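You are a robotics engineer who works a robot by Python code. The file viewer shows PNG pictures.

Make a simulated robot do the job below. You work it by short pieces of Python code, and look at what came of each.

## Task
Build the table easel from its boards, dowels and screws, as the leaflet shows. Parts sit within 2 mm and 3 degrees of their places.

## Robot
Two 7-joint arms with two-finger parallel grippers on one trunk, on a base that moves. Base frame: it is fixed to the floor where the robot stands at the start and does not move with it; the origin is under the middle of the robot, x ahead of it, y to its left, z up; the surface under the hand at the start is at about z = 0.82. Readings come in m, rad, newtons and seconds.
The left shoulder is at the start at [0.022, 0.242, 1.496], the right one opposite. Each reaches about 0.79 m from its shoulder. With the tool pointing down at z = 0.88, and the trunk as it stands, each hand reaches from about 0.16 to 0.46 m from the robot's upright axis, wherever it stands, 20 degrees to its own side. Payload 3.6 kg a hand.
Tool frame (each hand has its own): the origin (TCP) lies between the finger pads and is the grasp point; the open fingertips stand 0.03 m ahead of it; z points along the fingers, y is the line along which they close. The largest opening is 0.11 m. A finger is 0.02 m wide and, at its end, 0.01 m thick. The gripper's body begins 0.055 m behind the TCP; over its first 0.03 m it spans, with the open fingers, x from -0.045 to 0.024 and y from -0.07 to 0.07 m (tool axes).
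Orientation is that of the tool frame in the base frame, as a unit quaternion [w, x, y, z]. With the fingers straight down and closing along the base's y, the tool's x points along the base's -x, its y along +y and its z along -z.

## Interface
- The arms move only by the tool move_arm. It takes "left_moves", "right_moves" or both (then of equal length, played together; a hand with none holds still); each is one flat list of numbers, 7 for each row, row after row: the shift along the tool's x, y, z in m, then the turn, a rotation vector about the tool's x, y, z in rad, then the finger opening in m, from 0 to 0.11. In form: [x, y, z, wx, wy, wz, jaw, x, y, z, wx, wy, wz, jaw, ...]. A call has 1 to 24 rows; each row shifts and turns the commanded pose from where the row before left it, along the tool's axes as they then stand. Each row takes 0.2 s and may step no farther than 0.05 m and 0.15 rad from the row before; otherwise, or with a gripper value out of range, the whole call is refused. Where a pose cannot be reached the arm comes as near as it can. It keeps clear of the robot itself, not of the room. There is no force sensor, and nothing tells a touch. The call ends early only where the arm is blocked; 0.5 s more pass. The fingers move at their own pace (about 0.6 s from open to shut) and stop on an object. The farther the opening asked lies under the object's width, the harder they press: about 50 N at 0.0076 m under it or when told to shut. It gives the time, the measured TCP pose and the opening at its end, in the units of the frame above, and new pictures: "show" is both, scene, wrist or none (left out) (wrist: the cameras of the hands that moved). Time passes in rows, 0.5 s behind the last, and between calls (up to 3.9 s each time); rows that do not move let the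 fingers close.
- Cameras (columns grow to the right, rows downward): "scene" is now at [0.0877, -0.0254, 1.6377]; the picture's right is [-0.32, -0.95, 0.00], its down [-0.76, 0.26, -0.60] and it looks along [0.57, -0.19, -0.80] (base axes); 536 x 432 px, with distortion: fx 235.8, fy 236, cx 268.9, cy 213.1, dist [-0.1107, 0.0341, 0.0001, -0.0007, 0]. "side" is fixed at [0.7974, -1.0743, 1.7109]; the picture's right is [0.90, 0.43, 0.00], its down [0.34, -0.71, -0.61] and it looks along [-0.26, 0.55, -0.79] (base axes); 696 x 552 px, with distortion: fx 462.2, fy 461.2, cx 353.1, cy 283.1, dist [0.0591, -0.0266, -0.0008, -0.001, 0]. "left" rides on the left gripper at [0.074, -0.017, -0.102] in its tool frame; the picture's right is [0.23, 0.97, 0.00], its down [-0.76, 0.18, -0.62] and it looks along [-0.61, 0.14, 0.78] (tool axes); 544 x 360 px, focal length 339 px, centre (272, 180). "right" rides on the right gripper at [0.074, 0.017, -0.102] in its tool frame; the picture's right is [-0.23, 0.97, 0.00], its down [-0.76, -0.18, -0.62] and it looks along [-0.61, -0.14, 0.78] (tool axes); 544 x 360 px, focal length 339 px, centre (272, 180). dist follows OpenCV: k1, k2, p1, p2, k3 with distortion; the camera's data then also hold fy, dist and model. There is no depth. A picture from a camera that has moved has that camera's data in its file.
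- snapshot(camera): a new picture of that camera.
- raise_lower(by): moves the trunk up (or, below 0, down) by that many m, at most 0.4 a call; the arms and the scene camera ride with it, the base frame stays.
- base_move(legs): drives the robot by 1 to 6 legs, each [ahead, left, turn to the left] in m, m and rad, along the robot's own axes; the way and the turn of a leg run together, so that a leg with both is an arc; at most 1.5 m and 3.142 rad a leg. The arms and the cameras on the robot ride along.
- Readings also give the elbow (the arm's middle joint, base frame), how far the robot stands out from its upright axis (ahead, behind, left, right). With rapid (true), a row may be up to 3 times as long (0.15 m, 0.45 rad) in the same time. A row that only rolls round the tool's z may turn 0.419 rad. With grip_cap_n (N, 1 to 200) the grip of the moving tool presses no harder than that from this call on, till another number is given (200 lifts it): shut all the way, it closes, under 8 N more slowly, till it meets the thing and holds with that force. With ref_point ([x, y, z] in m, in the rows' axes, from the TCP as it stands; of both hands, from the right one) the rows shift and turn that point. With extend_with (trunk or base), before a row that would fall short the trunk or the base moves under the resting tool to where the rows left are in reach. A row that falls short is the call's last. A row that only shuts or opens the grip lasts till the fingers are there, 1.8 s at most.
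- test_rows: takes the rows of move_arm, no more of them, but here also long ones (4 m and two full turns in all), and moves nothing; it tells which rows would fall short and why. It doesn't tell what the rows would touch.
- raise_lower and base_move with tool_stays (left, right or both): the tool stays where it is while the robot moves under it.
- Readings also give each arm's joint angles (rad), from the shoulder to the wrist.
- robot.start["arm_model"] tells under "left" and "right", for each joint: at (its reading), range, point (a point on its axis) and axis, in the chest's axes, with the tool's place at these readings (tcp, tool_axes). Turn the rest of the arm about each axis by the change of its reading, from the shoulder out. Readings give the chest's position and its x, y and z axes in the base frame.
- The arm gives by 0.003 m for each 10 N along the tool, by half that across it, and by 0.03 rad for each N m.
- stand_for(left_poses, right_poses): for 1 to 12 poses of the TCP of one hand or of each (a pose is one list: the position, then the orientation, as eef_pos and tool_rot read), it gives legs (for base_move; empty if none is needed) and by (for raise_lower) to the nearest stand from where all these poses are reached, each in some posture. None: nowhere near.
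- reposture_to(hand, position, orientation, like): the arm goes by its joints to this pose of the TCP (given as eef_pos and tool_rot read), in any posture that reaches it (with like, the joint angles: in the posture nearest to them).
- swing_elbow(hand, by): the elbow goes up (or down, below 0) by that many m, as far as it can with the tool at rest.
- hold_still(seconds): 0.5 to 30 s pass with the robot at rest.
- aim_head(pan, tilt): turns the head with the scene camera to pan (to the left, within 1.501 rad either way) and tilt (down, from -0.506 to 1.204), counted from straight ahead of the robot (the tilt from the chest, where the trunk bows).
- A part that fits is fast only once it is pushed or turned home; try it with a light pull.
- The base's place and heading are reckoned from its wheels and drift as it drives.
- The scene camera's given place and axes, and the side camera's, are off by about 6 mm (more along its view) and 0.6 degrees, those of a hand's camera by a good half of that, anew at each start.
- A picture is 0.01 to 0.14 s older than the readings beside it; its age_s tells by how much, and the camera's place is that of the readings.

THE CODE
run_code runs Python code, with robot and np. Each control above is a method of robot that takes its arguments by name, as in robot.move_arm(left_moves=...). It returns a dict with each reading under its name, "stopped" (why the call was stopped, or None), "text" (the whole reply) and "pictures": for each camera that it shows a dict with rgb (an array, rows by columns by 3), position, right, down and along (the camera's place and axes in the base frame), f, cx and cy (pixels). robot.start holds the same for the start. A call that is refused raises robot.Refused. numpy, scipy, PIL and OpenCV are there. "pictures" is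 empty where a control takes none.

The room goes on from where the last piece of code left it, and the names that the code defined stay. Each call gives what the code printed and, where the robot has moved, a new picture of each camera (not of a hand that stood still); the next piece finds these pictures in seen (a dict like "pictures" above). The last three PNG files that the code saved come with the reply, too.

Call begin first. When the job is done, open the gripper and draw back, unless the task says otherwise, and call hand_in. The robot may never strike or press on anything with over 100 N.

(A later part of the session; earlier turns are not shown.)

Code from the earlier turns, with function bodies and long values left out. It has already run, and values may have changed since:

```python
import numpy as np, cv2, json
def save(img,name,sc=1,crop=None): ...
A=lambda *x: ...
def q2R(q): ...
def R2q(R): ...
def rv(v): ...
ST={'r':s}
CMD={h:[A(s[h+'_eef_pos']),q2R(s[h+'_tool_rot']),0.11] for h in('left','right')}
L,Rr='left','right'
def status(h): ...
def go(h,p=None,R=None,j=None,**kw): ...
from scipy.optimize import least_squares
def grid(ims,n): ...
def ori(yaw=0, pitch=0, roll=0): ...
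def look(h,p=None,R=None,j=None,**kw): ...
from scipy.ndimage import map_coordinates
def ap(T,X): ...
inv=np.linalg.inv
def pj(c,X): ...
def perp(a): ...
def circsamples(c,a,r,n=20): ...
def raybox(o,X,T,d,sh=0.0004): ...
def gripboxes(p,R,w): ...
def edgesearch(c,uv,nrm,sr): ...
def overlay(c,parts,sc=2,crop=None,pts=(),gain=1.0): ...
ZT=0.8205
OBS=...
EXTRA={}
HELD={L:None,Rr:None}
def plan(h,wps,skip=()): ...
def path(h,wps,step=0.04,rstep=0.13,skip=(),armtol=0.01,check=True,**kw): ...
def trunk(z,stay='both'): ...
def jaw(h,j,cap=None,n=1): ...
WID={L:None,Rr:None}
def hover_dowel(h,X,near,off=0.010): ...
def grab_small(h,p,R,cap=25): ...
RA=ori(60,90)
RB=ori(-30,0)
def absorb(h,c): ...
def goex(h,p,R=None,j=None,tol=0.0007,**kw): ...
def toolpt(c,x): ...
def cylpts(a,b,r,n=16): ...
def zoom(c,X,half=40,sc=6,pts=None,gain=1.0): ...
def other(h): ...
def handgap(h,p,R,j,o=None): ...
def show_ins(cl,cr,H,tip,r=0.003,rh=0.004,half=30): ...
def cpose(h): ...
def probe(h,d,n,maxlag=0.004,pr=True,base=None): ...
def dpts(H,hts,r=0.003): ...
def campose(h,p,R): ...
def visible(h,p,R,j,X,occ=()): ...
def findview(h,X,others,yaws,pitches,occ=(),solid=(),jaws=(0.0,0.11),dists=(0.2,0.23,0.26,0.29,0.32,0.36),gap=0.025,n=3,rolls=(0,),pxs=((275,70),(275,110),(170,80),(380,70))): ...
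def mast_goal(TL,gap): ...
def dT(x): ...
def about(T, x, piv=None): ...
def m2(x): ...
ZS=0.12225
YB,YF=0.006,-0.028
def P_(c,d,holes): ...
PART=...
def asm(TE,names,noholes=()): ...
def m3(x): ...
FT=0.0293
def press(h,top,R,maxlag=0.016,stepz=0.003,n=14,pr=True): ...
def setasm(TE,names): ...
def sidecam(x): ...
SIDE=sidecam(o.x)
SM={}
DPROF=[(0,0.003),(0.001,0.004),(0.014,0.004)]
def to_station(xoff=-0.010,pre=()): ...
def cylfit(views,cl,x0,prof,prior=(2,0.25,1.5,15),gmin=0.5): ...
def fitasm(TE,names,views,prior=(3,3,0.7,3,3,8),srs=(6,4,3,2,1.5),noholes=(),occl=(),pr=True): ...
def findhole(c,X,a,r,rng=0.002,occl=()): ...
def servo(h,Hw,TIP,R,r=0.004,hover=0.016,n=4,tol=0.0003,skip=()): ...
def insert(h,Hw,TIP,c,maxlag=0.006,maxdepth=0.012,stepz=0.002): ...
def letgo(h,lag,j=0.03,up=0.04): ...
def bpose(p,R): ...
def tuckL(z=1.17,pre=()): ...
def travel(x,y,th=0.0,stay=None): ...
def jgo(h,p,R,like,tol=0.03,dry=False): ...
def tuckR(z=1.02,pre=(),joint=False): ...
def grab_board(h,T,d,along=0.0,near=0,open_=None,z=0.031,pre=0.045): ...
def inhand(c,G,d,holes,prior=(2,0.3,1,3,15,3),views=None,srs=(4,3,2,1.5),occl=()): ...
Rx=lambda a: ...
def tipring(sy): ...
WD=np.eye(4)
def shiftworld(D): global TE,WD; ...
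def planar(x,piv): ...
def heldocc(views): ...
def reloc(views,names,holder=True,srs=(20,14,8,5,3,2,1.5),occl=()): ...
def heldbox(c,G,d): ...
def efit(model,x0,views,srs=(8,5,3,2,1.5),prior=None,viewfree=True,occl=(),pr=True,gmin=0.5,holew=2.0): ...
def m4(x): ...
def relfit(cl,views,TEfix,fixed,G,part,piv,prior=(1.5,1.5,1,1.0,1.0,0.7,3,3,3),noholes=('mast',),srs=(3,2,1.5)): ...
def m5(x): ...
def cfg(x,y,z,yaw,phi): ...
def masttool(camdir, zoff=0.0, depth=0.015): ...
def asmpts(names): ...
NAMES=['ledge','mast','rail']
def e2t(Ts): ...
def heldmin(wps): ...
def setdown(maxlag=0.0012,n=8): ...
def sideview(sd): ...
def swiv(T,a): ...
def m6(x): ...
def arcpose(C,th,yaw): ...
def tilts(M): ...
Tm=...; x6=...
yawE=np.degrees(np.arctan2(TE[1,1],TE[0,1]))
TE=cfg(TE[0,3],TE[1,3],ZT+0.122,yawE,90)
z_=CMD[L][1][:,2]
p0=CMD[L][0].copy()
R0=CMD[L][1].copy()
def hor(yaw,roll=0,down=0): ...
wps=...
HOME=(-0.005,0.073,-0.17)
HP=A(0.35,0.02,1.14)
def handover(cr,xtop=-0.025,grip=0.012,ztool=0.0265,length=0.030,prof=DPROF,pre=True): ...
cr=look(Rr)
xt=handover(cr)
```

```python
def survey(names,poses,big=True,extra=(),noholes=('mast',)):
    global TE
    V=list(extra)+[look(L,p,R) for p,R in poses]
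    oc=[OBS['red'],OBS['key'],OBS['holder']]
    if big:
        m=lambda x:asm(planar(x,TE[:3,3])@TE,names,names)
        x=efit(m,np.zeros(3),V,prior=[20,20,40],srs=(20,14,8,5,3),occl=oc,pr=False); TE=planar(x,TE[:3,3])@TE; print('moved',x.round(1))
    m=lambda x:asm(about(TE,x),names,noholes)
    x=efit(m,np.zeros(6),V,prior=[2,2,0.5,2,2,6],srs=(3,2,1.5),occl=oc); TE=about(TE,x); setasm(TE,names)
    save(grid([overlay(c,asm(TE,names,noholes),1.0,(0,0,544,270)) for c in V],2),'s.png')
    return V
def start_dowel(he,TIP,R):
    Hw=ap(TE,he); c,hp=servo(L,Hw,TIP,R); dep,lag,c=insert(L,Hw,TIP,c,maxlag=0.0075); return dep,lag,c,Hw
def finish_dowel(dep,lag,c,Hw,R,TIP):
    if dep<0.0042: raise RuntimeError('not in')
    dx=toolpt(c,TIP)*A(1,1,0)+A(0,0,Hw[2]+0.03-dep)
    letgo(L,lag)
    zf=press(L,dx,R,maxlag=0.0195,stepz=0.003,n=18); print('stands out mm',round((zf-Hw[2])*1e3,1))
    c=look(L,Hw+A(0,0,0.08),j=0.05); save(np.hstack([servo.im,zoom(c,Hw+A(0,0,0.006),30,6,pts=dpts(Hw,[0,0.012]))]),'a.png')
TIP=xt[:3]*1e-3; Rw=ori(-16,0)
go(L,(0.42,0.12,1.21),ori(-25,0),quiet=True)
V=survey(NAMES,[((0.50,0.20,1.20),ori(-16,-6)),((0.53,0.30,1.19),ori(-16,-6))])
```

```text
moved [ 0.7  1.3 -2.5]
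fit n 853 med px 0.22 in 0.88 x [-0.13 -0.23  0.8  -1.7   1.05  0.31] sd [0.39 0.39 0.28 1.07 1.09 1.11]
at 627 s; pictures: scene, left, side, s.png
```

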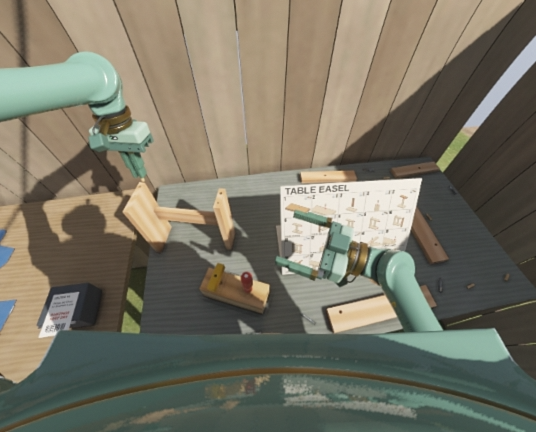

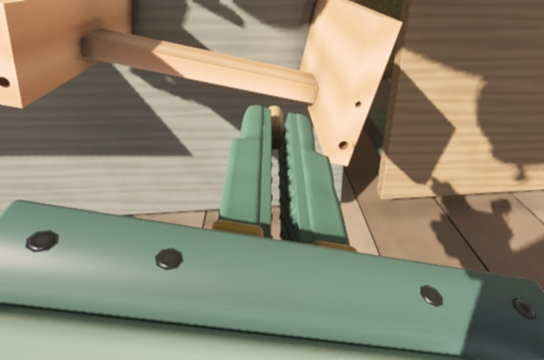

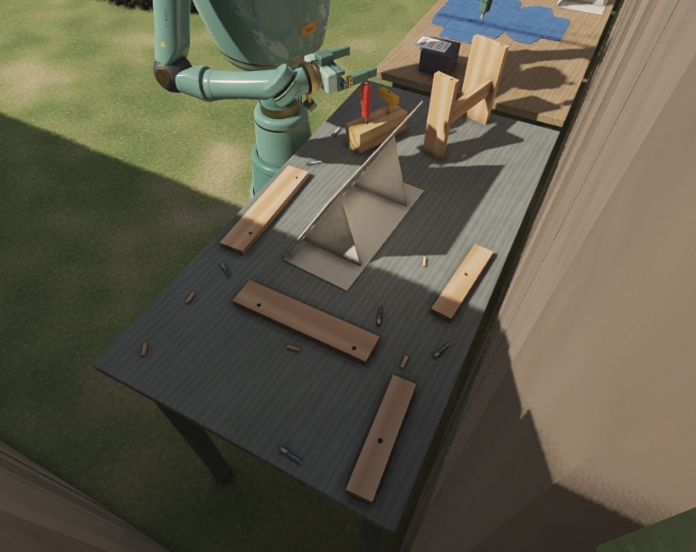

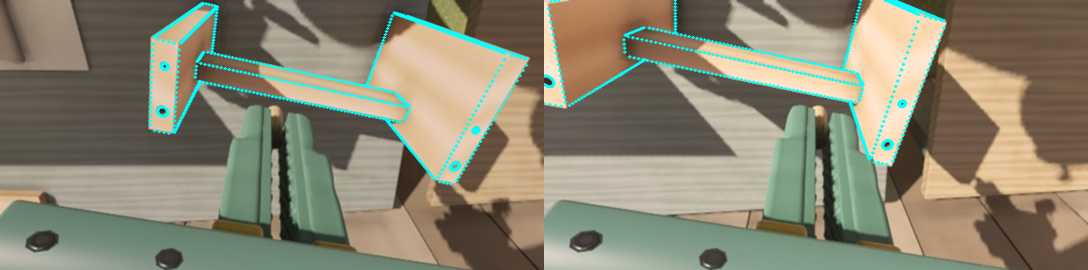

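```python
dep,lag,c,Hw=start_dowel((-0.122,YB,-ZS),TIP,Rw)
finish_dowel(dep,lag,c,Hw,Rw,TIP)
```

```text
hole-tip mm [-0.7   0.34]
hole-tip mm [-0.61  0.39]
hole-tip mm [-0.6   0.38]
hole-tip mm [ 0.35 -0.85]
(depth, lag) mm [(-0.6, 0.4), (1.0, 0.7), (2.8, 1.0), (3.1, 2.7), (4.5, 3.3), (4.3, 5.4), (5.8, 6.0), (7.0, 6.7), (8.8, 7.0), (9.4, 8.4)] side [ 1.6 -0.4]
(sink, lag) mm [(2.9, -0.4), (0.1, -0.2), (-0.2, 2.4), (-0.3, 5.4), (-0.9, 7.7), (-1.5, 10.1), (-3.2, 11.4), (-3.8, 13.8), (-5.2, 15.5), (-6.1, 17.5), (-7.5, 19.1), (-9.9, 19.7)] side [ 0.  -1.3]
stands out mm 10.7
at 653 s; pictures: scene, left, side, a.png
```

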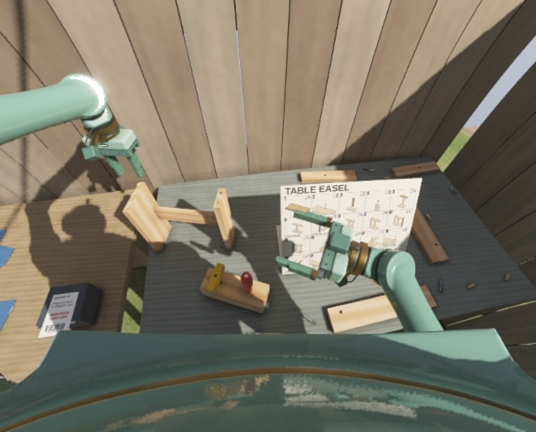

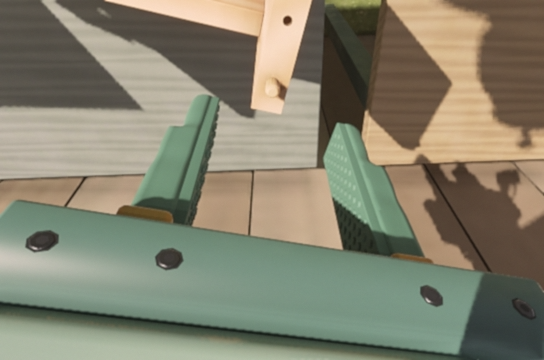

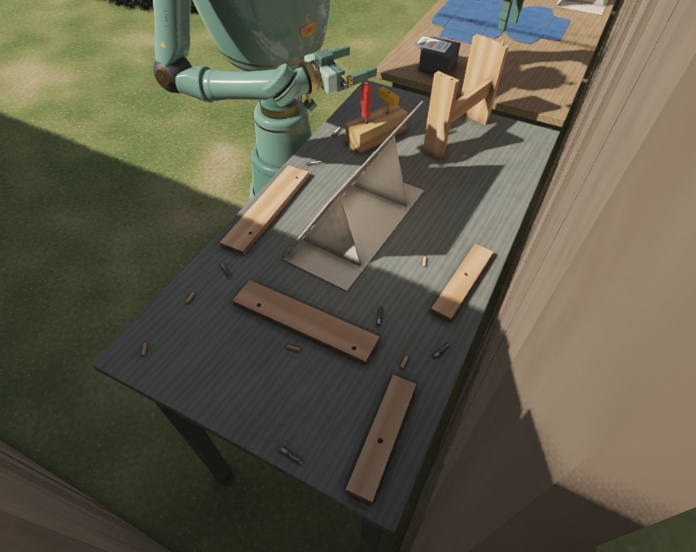

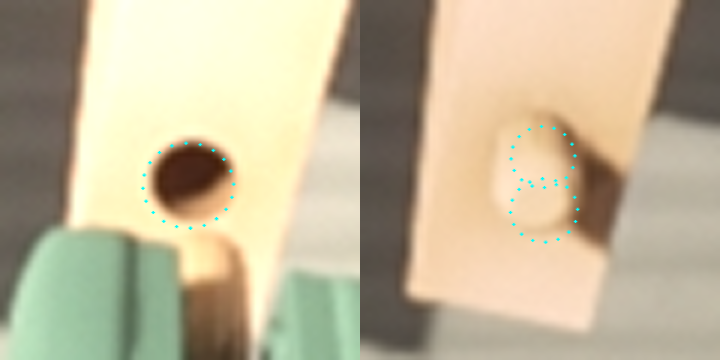

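```python
def findhole(c,X,a,r,rng=0.002,occl=()):
    u,v=perp(a); X=A(X); x=A(0,0,r*1e3); t=np.arange(32)*2*np.pi/32; ring=np.outer(np.cos(t),u)+np.outer(np.sin(t),v); tn=np.cross(a,ring)
    f=lambda z:X+(u*z[0]+v*z[1]+ring*z[2])*1e-3
    g_=cv2.GaussianBlur(cv2.cvtColor(c['rgb'],cv2.COLOR_RGB2GRAY).astype(np.float32),(0,0),0.6)
    # coarse: darkest disc against its surroundings
    best=None
    for dx in np.arange(-3,3.1,0.5):
        for dy in np.arange(-3,3.1,0.5):
            sm=lambda k:map_coordinates(g_,pj(c,f(A(dx,dy,r*1e3*k))).T[::-1],order=1,mode='nearest')
            sc=np.mean(np.log(sm(1.15)+10))-np.mean(np.log(sm(0.78)+10))-0.01*np.hypot(dx,dy)
            if best is None or sc>best[0]: best=(sc,dx,dy)
    x[:2]=best[1:]
    for sr in(2.5,1.5,1.5):
        P=f(x); ok=np.ones(32,bool)
        for T,d in gripboxes(c['P'],c['R'],c['w'])+list(occl): ok&=~raybox(c['position'],P,T,d)
        uv=pj(c,P[ok]); tg=pj(c,P[ok]+tn[ok]*1e-4)-uv; tg/=np.linalg.norm(tg,axis=1)[:,None]; nrm=np.c_[-tg[:,1],tg[:,0]]
        off,g=edgesearch(c,uv,nrm,sr); q=uv+off[:,None]*nrm; w=np.clip(g/1.0,0,1)
        o=least_squares(lambda z:np.r_[((pj(c,f(z)[ok])-q)*nrm).sum(1)*w,z[:2]/(rng*1e3),(z[2]-r*1e3)/0.3],x,loss='cauchy',f_scale=0.5); x=o.x
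    findhole.r=x[2]*1e-3
    return X+(u*x[0]+v*x[1])*1e-3
def nudge(h,e,skip=(),up=0.008):
    p=CMD[h][0]+e; path(h,[(p+A(0,0,up),None),(p,None)],step=0.008,quiet=True,check=False,skip=skip); return look(h)
def servo(h,Hw,TIP,R,r=0.0038,hover=0.016,n=4,tol=0.0004,skip=()):
    Hw=A(Hw); p=Hw+A(0,0,hover)-R@TIP
    goex(h,p+A(0,0,0.012),R,tol=0.0015,step=0.025,skip=skip); c=look(h,CMD[h][0]-A(0,0,0.012),step=0.008,skip=skip); log=[]
    for i in range(n):
        hp=findhole(c,Hw,(0,0,1),r); e=(hp-toolpt(c,TIP))*A(1,1,0); log.append((e*1e3).round(2)[:2].tolist())
        im=zoom(c,hp,30,6,pts=circsamples(hp,A(0,0,1),findhole.r)[0],gain=1.1)
        if np.linalg.norm(e)<tol or i==n-1: break
        if np.linalg.norm(e)>0.006: save(im,'a.png'); raise RuntimeError('hole far from where expected')
        c=nudge(h,e*0.9,skip)
    print('hole-tip mm',log); servo.im=im; return c,hp
def press(h,top,R,maxlag=0.016,stepz=0.003,n=18,hard=0.0235):
    c=goex(h,top+A(0,0,FT+0.006),R,0.0,tol=0.001,skip=tuple(EXTRA))
    e0=c['P']-CMD[h][0]; log=[]
    for i in range(n):
        lag=log[-1][1]*1e-3 if log else 0
        go(h,CMD[h][0]-A(0,0,min(stepz,max(hard-lag,0.001))),step=0.003,quiet=True,check=False,skip=('table',)+tuple(EXTRA),show='wrist')
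        c=cpose(h); e=c['P']-CMD[h][0]-e0; log.append((round(float(c['P'][2]-FT-top[2])*1e3,1),round(float(e[2])*1e3,1)))
        if e[2]>hard-0.001 or (e[2]>maxlag and log[-2][0]-log[-1][0]<0.5): break
    print('(sink, lag) mm',log,'side',(e[:2]*1e3).round(1))
    zf=c['P'][2]-FT
    go(h,A(CMD[h][0][0],CMD[h][0][1],top[2]+FT+0.03),step=0.008,quiet=True,check=False,skip=('table',)+tuple(EXTRA))
    return zf
def leave_station():
    path(Rr,[((0.32,-0.12,1.10),ori(58,45)),((0.30,-0.24,1.04),ori(35,10))],quiet=True); tuckR()
    if ST['r']['right_joint angles'][5]>0: print('right wrist on the other branch'); status(Rr)
def goright(y=-0.42,x=-0.012,th=0.0): travel(x,y,th)
def SMw(n): return ap(WD,SM[n])
tuckL(z=1.19,pre=[(CMD[L][0]+A(-0.04,0,0.04),None)])
leave_station()
goright()
p,R=hover_dowel(Rr,SMw('d4'),-30)
```

```text
base [-0.0104, -0.4127, 0.004] L [0.3276, -0.1901, 1.1897] R [0.3093, -0.772, 1.0192]
dowel [ 0.2018 -0.797   0.8245] dir deg 123.2 len,wid mm [30.3  8.6]
dowel [ 0.2018 -0.7977  0.8245] dir deg 122.9 len,wid mm [31.2  8.4]
at 669 s; pictures: scene, right, left, side, a.png
```

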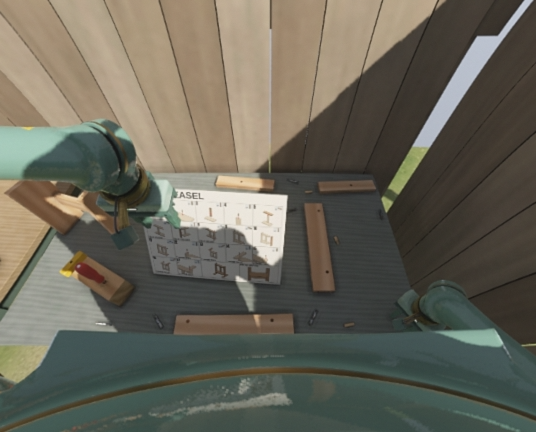

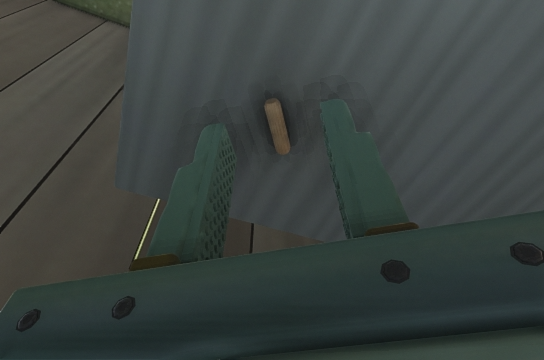

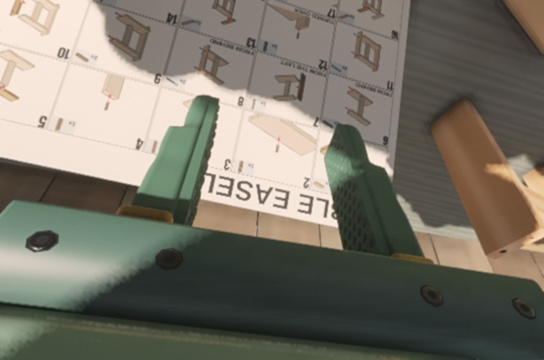

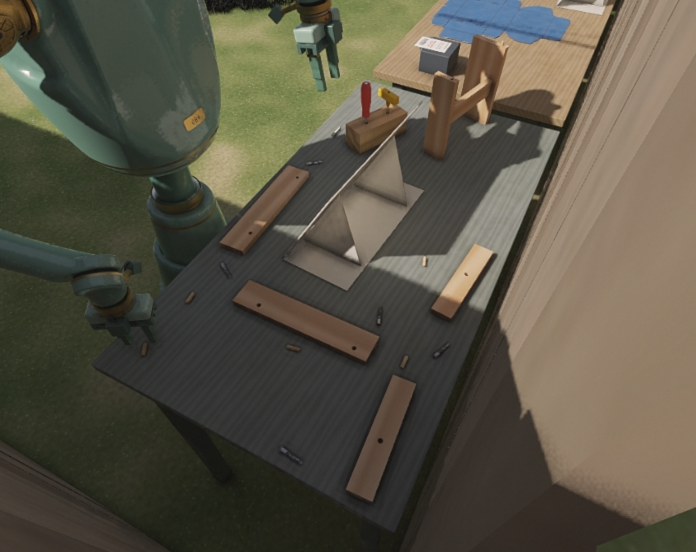

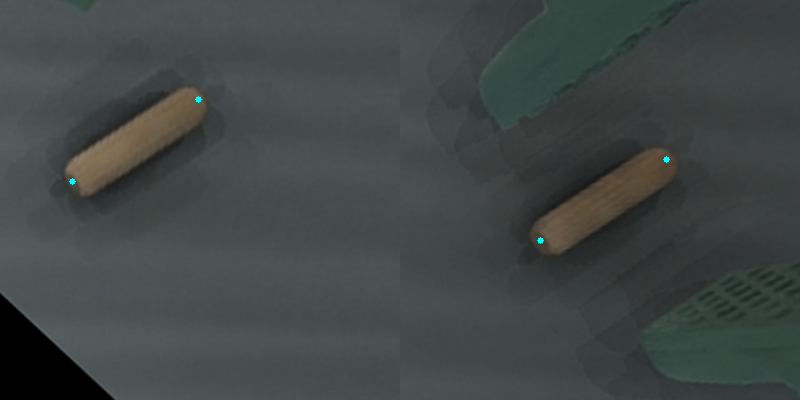

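```python
def survey(names,poses,big=True,extra=(),noholes=('mast',),world=True,occ=None):
    global TE
    V=list(extra)+[look(L,p,R) for p,R in poses]
    if occ is not None:
        for c in V:
            if c['h']==L: c['occ']=[heldbox(c,*occ)]
    oc=[OBS['red'],OBS['key'],OBS['holder']]
    if big:
        m=lambda x:asm(planar(x,TE[:3,3])@TE,names,names)
        x=efit(m,np.zeros(3),V,prior=[20,20,40],srs=(20,14,8,5,3),occl=oc,pr=False); D=planar(x,TE[:3,3]); print('moved',x.round(1))
        if world: shiftworld(D)
        else: TE=D@TE
    m=lambda x:asm(about(TE,x),names,noholes)
    x=efit(m,np.zeros(6),V,prior=[2,2,0.4,2,2,6],srs=(3,2,1.5),occl=oc); TE=about(TE,x); setasm(TE,names)
    save(grid([overlay(c,asm(TE,names,noholes),1.0,(0,0,544,270)) for c in V],2),'s.png')
    if efit.inl<0.7: raise RuntimeError('poor fit')
    return V
def to_station(xoff=-0.010,pre=()):
    path(Rr,list(pre)+[((0.29,-0.22,1.05),ori(35,15)),((0.33,-0.08,1.13),ori(58,65)),(HP-RA@A(xoff,0,0.0265),RA)],quiet=True)
    return look(Rr)
def gohome(): travel(*ap(WD,A(HOME[0],HOME[1],0))[:2],HOME[2]+np.arctan2(WD[1,0],WD[0,0]))
print(WD)
grab_small(Rr,p,R)
tuckR(pre=[(CMD[Rr][0]+A(0.02,0.0,0.06),None)])
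gohome()
cr=to_station()
xt=handover(cr); TIP=xt[:3]*1e-3
go(L,(0.42,0.12,1.21),ori(-25,0),quiet=True)
V=survey(NAMES,[((0.50,0.20,1.20),ori(-16,-6)),((0.50,0.16,1.18),ori(-16,-6))])
```

```text
[[ 0.9999 -0.0115  0.     -0.0046]
 [ 0.0115  0.9999  0.     -0.0046]
 [ 0.      0.      1.      0.    ]
 [ 0.      0.      0.      1.    ]]
right t 670.2 p [ 0.196  -0.7886  0.8508] err mm [0.3322 0.976  0.1748] rot deg [0.11 0.2  0.22] w 0.0279 q [-0.39  0.72 -0.23  1.75  0.96 -1.38  1.71]
width 0.0062 0.0062
base [-0.0168, 0.0542, -0.153] L [0.3529, 0.2243, 1.189] R [0.2458, -0.3462, 1.0215]
left width 0.0061
tip [-1.34  0.19 47.06  1.47] view shift [-0.   0.2 -0.1]
right t 693.0 p [ 0.3125 -0.047   1.13  ] err mm [ 0.75   -0.7491  0.    ] rot deg [-0.07 -0.04 -0.2 ] w 0.1092 q [-0.15  0.35 -0.3   2.02  1.93 -0.92 -1.1 ]
moved [-7.9  5.6 11.4]
fit n 844 med px 0.25 in 0.82 x [-0.13 -0.02  0.35  0.48  1.82  0.37] sd [0.39 0.38 0.28 1.12 1.1  1.13]
at 697 s; pictures: scene, right, left, side, h.png, s.png
```

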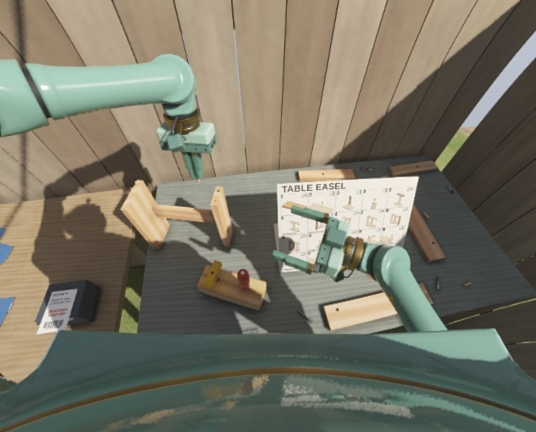

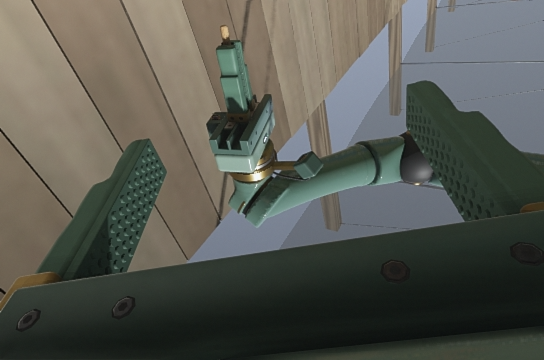

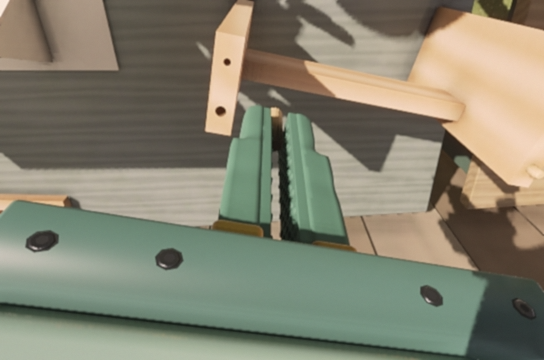

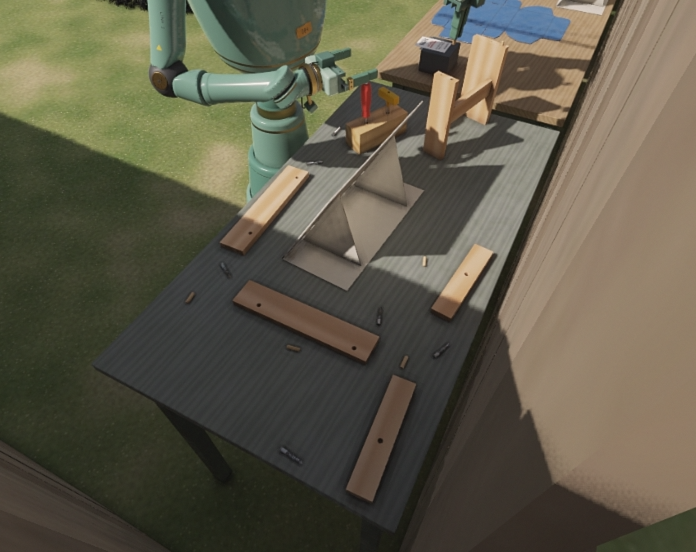

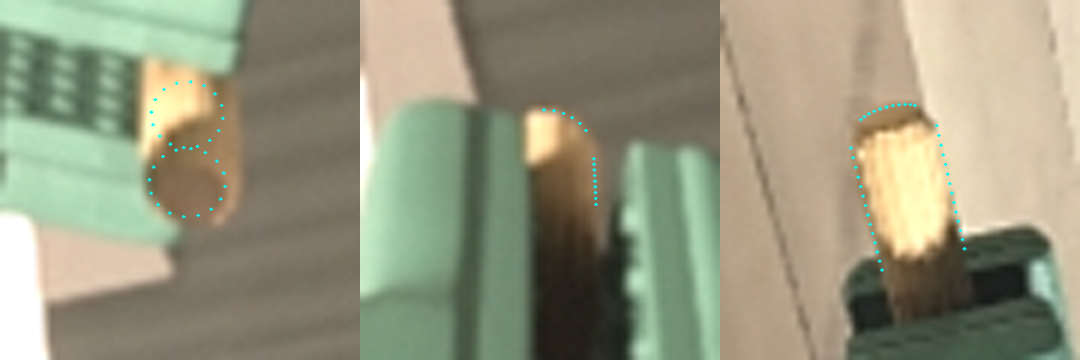

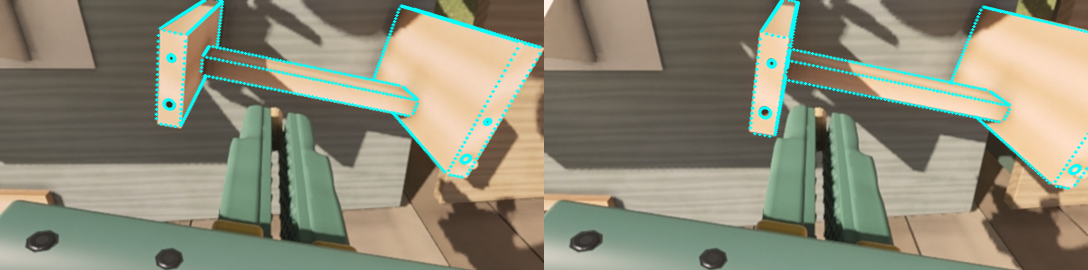

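```python
ODO=WD.copy(); Di=inv(WD)
for k,(T,d) in OBS.items(): OBS[k]=(Di@T,d)
for k,(T,d) in EXTRA.items(): EXTRA[k]=(Di@T,d)
TE=Di@TE; WD=np.eye(4)
for h in(L,Rr): CMD[h][0]=ap(Di,CMD[h][0]); CMD[h][1]=Di[:3,:3]@CMD[h][1]
def xcam(c,D):
    c=dict(c); c['position']=ap(D,c['position']); c.pop('M',None)
    for k in('right','down','along'): c[k]=D[:3,:3]@A(c[k])
    if 'P' in c: c['P']=ap(D,c['P']); c['R']=D[:3,:3]@c['R']
    if 'occ' in c: c['occ']=[(D@T,d) for T,d in c['occ']]
    return c
def xread(r):
    D=inv(ODO); o=dict(r); o['rawr']=r; a=np.arctan2(D[1,0],D[0,0])
    for h in(L,Rr):
        o[h+'_eef_pos']=ap(D,r[h+'_eef_pos']); o[h+'_tool_rot']=R2q(D[:3,:3]@q2R(r[h+'_tool_rot']))
        if h+'_elbow' in r: o[h+'_elbow']=ap(D,r[h+'_elbow'])
    o['chest position']=ap(D,r['chest position']); o['chest axes']=np.array(r['chest axes'])@D[:3,:3].T
    b=r['robot x, y, heading']; o['robot x, y, heading']=np.r_[ap(D,(b[0],b[1],0))[:2],b[2]+a]
    o['pictures']={k:xcam(c,D) for k,c in r.get('pictures',{}).items()}
    return o
def upd(r):
    o=xread(r); ST['r']=o
    if r.get('stopped'): print('STOPPED:',r['stopped'])
    for l in r.get('text','').split('\n'):
        if any(w in l for w in('reach','short','bump','block','limit')): print('NOTE:',l)
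    return o
ST['r']=xread(ST['r'])
def snap(c): return xcam(robot.snapshot(camera=c)['pictures'][c],inv(ODO))
def repost(h,p,R,like=None):
    kw={} if like is None else {'like':[float(x) for x in like]}
    r=upd(robot.reposture_to(hand=h,position=[float(x) for x in ap(ODO,A(p))],orientation=R2q(ODO[:3,:3]@R),**kw))
    CMD[h][0],CMD[h][1]=A(p),R; status(h); return r
def shiftworld(D,views=()):
    global ODO
    ODO=ODO@D; Di=inv(D); ST['r']=xread(ST['r']['rawr'])
    for h in(L,Rr): CMD[h][0]=ap(Di,CMD[h][0]); CMD[h][1]=Di[:3,:3]@CMD[h][1]
    for c in views: c.update(xcam(c,Di)); c.pop('M',None)
def survey(names,poses,big=True,extra=(),noholes=('mast',),world=True,occ=None):
    global TE
    V=list(extra)+[look(L,p,R) for p,R in poses]
    if occ is not None:
        for c in V:
            if c['h']==L: c['occ']=[heldbox(c,*occ)]
    oc=[OBS['red'],OBS['key'],OBS['holder']]
    if big:
        m=lambda x:asm(planar(x,TE[:3,3])@TE,names,names)
        x=efit(m,np.zeros(3),V,prior=[20,20,40],srs=(20,14,8,5,3),occl=oc,pr=False); D=planar(x,TE[:3,3]); print('moved',x.round(1))
        if world: shiftworld(D,V)
        else: TE=D@TE
    m=lambda x:asm(about(TE,x),names,noholes)
    x=efit(m,np.zeros(6),V,prior=[2,2,0.4,2,2,6],srs=(3,2,1.5),occl=oc); TE=about(TE,x); setasm(TE,names)
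    save(grid([overlay(c,asm(TE,names,noholes),1.0,(0,0,544,270)) for c in V],2),'s.png')
    if efit.inl<0.7: raise RuntimeError('poor fit')
    return V
def sideview(sd=None):
    d=dict(SIDE); d['rgb']=robot.snapshot(camera='side')['pictures']['side']['rgb']; d.pop('lg',None); return d
def gohome(): travel(*HOME)
print(TE[:3,3],ST['r']['robot x, y, heading']); status(L)
dep,lag,c,Hw=start_dowel((-0.122,YB,ZS),TIP,Rw)
finish_dowel(dep,lag,c,Hw,Rw,TIP)
```

```text
[0.5587 0.236  0.9437] [-0.0057  0.0596 -0.1759]
left t 697.2 p [0.512  0.1523 1.1797] err mm [-1.3317 -1.3699 -0.3   ] rot deg [-0.05  0.03 -0.35] w 0.0061 q [ 1.71  0.52 -1.88  1.43  2.3  -1.69  1.24]
hole-tip mm [[0.37, 0.68], [0.28, -0.1]]
(depth, lag) mm [(-0.7, 0.5), (1.5, 0.3), (3.1, 0.7), (3.5, 2.3), (5.1, 2.6), (5.8, 4.0), (6.3, 5.5), (8.7, 5.0), (9.7, 6.1), (10.9, 6.8), (12.8, 7.0)] side [ 0.7 -1. ]
(sink, lag) mm [(4.5, 1.6), (3.6, 3.7), (3.3, 6.4), (3.3, 9.4), (1.0, 10.1), (0.9, 13.0), (-1.1, 13.9), (-2.7, 15.4), (-4.2, 16.9), (-5.6, 18.5), (-7.0, 20.1), (-7.9, 22.1), (-8.4, 23.1)] side [ 0.8 -1.6]
stands out mm 8.8
at 722 s; pictures: scene, left, side, a.png
```

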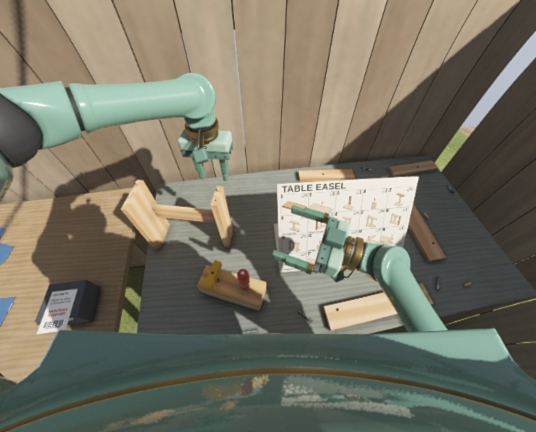

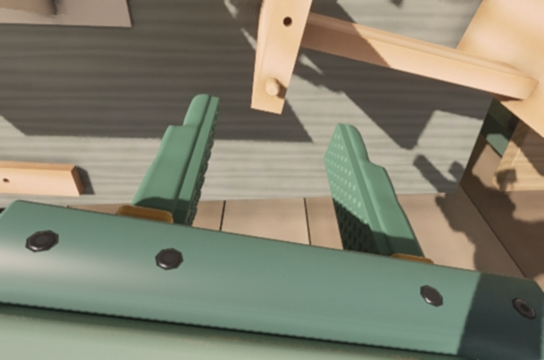

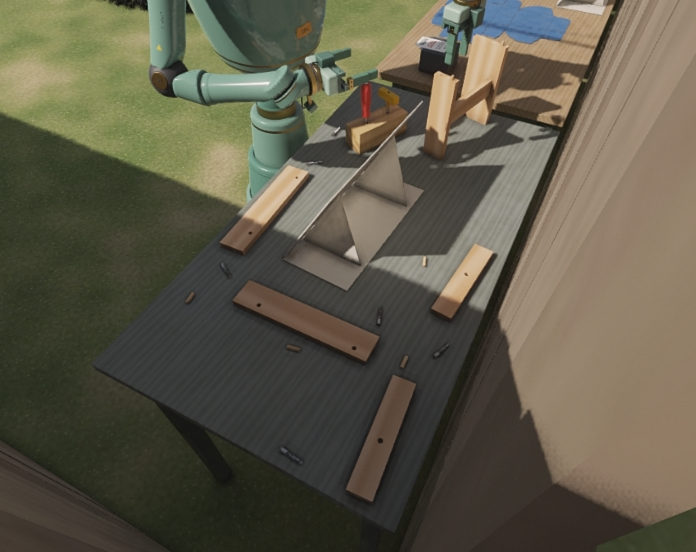

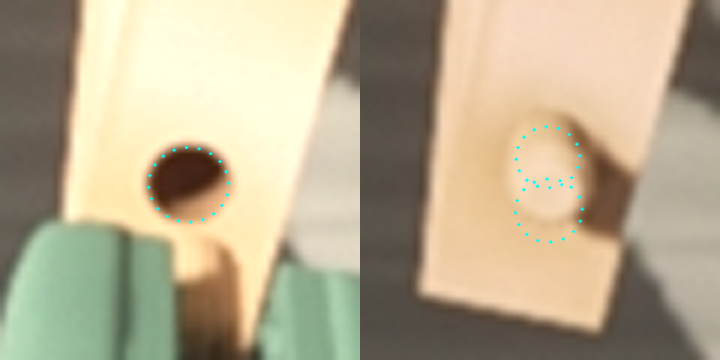

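```python
def touch(h,top,R):
    sk=('table',)+tuple(EXTRA)
    c=goex(h,top+A(0,0,FT+0.005),R,0.0,tol=0.001,skip=sk); zs=[]
    go(h,CMD[h][0]-A(0,0,0.006),step=0.003,quiet=True,check=False,skip=sk)
    for i in range(4):
        go(h,CMD[h][0]-A(0,0,0.0012),step=0.003,quiet=True,check=False,skip=sk,show='wrist'); zs.append(cpose(h)['P'][2]-FT)
    go(h,A(CMD[h][0][0],CMD[h][0][1],top[2]+FT+0.03),step=0.008,quiet=True,check=False,skip=sk)
    return np.mean(zs[1:])
jaw(L,0.0)
for Z in(ZS,-ZS):
    Hw=ap(TE,(-0.122,YB,Z)); go(L,Hw+A(0,0,0.08),Rw,quiet=True)
    zb=touch(L,ap(TE,(-0.122,YF,Z)),Rw); zd=touch(L,Hw+A(0,0,0.010),Rw); print('board',zb,'dowel out',(zd-zb)*1e3)
zf=press(L,Hw+A(0,0,0.011),Rw,maxlag=0.0225,stepz=0.0025,hard=0.0248)
zd=touch(L,Hw+A(0,0,0.009),Rw); print('dowel out',(zd-zb)*1e3)
```

```text
board 1.0647333950700737 dowel out 9.844785503500653
board 1.0649279089398898 dowel out 11.094585702909221
(sink, lag) mm [(3.7, 0.8), (1.6, 1.1), (-0.7, 1.3), (-0.3, 4.2), (-0.4, 6.6), (-0.6, 9.0), (-0.6, 11.4), (-0.7, 13.8), (0.1, 17.1), (0.1, 19.6), (-1.1, 21.0), (-1.4, 23.1)] side [ 0.6 -2.8]
dowel out 10.002548878881745
at 764 s; pictures: scene, right, left, side
```

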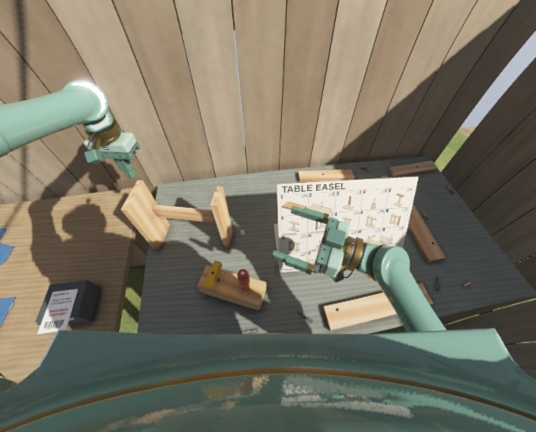

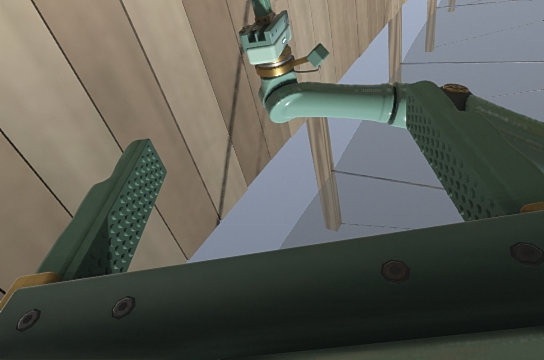

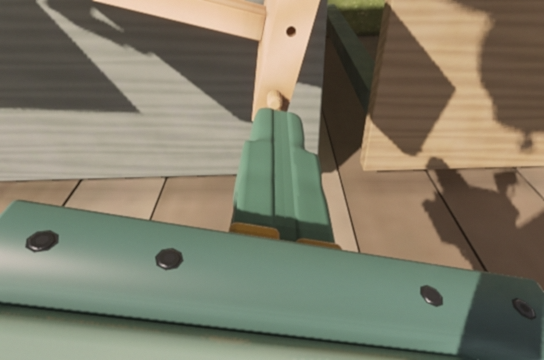

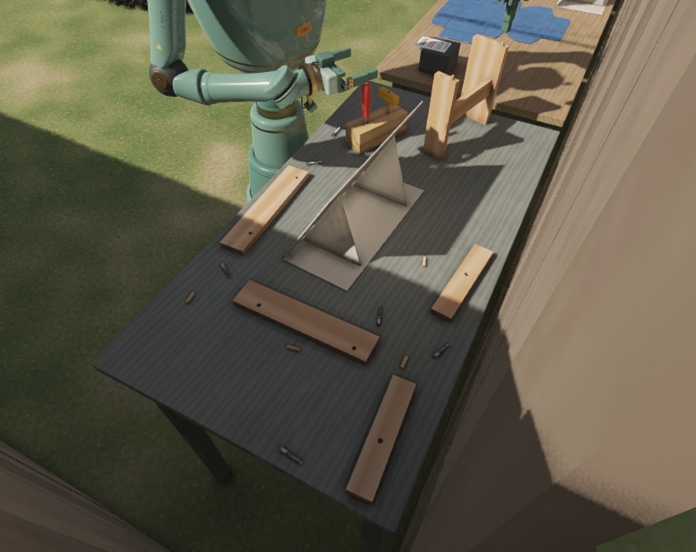

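```python
import inspect,time
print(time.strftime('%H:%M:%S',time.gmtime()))
status()
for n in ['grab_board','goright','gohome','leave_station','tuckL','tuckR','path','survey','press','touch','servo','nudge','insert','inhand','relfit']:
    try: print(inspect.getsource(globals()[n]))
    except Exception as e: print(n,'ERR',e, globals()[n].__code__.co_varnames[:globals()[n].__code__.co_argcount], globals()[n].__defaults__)
print(PART)
print(TE)
```

```text
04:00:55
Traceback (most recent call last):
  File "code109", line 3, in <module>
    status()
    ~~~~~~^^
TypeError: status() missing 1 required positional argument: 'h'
at 764 s; pictures: none, as the robot has not moved
```

```python
import inspect,time,types
status(L);status(Rr)
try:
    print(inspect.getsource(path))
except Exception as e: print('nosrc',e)
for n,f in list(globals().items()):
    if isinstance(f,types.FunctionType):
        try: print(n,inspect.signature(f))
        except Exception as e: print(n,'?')
print(PART)
print(TE)
```

```text
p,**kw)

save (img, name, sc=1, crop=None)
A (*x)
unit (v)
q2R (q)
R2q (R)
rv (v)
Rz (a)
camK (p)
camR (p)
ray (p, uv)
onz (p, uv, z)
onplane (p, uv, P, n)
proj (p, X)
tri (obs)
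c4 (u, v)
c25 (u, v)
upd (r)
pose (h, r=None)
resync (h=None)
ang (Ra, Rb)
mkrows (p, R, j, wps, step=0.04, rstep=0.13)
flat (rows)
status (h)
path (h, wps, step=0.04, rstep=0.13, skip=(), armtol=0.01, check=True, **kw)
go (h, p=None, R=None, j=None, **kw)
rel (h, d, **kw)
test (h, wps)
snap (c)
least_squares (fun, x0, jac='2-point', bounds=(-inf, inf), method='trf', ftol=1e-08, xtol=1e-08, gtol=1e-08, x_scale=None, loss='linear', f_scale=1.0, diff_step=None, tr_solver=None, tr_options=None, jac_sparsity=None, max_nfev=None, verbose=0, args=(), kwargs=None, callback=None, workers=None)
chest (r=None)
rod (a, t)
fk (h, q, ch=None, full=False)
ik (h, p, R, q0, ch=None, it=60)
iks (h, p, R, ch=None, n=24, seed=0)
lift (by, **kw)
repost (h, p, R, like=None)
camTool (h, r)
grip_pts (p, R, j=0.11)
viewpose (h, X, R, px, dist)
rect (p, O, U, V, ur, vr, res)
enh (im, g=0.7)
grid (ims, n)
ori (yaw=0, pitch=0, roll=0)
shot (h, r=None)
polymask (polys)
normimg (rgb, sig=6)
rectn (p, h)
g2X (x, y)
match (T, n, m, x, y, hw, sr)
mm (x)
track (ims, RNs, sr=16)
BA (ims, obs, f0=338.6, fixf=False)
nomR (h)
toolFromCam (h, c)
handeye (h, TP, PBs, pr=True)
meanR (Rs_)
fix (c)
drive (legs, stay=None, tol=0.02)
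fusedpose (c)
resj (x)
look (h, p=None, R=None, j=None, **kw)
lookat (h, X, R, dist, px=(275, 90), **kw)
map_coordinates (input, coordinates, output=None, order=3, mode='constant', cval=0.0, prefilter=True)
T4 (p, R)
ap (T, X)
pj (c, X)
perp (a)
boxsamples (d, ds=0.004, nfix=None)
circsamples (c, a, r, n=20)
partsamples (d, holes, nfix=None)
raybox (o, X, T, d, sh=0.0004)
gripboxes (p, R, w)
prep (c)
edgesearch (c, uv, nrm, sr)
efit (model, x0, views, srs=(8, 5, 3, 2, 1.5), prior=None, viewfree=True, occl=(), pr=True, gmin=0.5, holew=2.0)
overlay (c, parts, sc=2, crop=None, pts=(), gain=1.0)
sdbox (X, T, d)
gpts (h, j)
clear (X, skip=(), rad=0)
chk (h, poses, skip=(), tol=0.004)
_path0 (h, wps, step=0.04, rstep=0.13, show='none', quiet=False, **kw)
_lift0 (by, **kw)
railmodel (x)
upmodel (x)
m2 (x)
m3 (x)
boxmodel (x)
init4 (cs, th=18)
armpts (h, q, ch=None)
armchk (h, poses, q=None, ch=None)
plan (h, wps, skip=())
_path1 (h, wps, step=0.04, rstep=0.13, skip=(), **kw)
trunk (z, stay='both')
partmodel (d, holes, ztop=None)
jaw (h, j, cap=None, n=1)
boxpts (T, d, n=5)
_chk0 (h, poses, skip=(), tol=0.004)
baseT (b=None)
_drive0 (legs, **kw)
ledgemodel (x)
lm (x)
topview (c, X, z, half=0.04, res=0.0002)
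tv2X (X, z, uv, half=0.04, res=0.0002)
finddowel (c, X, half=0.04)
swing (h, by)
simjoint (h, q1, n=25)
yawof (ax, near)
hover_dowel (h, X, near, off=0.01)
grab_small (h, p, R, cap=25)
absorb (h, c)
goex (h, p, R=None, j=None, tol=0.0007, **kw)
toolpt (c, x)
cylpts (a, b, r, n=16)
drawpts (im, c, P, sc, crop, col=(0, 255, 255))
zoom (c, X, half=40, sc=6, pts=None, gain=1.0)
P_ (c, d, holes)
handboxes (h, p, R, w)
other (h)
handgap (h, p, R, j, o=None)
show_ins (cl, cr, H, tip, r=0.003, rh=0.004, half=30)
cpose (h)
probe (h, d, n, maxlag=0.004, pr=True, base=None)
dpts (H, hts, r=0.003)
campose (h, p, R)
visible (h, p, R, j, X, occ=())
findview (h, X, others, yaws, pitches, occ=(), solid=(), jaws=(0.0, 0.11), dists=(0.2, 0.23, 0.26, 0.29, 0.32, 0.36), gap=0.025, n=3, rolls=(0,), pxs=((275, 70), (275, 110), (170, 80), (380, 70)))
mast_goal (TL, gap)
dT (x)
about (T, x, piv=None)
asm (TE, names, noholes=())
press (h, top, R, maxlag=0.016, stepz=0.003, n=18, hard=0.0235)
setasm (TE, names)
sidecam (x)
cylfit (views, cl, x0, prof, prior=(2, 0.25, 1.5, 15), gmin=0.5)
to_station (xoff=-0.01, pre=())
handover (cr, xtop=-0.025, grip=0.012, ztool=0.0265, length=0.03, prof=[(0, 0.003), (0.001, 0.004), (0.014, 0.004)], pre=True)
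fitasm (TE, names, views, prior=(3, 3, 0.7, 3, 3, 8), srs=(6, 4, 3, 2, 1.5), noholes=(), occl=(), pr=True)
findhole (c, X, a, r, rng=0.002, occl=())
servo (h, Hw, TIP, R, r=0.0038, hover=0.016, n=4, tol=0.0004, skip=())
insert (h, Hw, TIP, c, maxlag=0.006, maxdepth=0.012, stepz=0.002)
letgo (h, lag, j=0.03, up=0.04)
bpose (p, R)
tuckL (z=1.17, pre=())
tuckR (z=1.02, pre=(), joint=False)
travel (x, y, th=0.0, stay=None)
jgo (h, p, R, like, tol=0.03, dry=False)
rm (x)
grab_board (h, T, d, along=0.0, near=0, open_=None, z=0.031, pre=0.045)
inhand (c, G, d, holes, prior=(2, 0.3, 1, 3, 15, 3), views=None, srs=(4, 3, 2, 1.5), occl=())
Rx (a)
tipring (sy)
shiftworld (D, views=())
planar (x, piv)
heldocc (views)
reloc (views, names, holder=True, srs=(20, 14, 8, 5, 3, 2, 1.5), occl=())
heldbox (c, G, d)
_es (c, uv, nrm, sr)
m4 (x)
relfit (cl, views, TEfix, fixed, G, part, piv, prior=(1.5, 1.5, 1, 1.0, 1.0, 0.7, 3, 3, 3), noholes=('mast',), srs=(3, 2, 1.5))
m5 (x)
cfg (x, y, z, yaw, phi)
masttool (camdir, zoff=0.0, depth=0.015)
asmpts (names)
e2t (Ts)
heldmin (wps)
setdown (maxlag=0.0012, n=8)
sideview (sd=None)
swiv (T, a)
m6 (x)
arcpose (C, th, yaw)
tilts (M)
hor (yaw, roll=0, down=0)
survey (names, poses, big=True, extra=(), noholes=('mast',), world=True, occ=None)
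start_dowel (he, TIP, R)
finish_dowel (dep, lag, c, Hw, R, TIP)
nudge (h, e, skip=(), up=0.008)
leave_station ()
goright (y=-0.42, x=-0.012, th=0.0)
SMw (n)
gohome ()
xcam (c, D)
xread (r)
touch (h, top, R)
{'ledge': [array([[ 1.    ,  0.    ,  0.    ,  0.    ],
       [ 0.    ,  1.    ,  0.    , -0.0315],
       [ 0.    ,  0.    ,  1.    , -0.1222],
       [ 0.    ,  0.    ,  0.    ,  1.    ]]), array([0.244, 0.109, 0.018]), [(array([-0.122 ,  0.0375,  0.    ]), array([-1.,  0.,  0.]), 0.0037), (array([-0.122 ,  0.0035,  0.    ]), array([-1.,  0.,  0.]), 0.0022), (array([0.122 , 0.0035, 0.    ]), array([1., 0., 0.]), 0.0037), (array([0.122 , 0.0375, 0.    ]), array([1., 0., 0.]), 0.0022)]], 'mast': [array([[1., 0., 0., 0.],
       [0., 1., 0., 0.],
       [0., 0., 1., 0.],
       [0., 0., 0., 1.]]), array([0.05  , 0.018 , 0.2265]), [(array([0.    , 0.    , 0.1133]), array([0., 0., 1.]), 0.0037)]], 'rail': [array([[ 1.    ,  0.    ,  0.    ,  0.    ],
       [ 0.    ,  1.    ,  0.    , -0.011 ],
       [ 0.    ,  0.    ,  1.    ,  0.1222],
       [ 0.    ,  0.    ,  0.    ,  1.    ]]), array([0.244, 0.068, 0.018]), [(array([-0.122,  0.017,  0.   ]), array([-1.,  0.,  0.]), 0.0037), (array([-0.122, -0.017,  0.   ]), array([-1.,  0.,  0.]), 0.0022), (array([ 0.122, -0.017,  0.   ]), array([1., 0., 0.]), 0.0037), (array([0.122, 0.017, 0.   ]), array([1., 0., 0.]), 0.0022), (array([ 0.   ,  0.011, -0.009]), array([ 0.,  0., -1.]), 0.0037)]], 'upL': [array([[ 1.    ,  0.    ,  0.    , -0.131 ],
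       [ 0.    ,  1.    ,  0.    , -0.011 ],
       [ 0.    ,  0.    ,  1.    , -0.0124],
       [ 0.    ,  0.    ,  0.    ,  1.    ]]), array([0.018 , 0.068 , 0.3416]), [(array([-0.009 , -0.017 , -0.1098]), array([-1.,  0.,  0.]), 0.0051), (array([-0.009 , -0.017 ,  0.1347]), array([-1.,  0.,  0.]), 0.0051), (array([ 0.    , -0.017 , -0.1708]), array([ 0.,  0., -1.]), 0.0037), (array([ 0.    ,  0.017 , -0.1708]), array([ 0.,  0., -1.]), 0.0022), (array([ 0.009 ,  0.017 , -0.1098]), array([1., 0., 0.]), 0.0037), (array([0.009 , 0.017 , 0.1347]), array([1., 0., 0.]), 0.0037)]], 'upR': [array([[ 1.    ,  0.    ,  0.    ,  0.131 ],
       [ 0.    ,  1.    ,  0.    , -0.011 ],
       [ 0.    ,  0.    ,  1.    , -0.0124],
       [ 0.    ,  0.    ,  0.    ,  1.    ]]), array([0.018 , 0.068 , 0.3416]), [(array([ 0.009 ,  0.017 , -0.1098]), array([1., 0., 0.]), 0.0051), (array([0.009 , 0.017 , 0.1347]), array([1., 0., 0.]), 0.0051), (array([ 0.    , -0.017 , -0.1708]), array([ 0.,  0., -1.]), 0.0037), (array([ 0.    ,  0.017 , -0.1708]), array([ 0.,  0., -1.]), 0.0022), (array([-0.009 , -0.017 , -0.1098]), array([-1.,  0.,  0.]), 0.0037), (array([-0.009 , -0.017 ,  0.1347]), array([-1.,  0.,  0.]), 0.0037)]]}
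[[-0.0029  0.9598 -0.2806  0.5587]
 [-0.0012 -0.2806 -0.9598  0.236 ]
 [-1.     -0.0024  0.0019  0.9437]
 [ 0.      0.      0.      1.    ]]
at 764 s; pictures: none, as the robot has not moved
```

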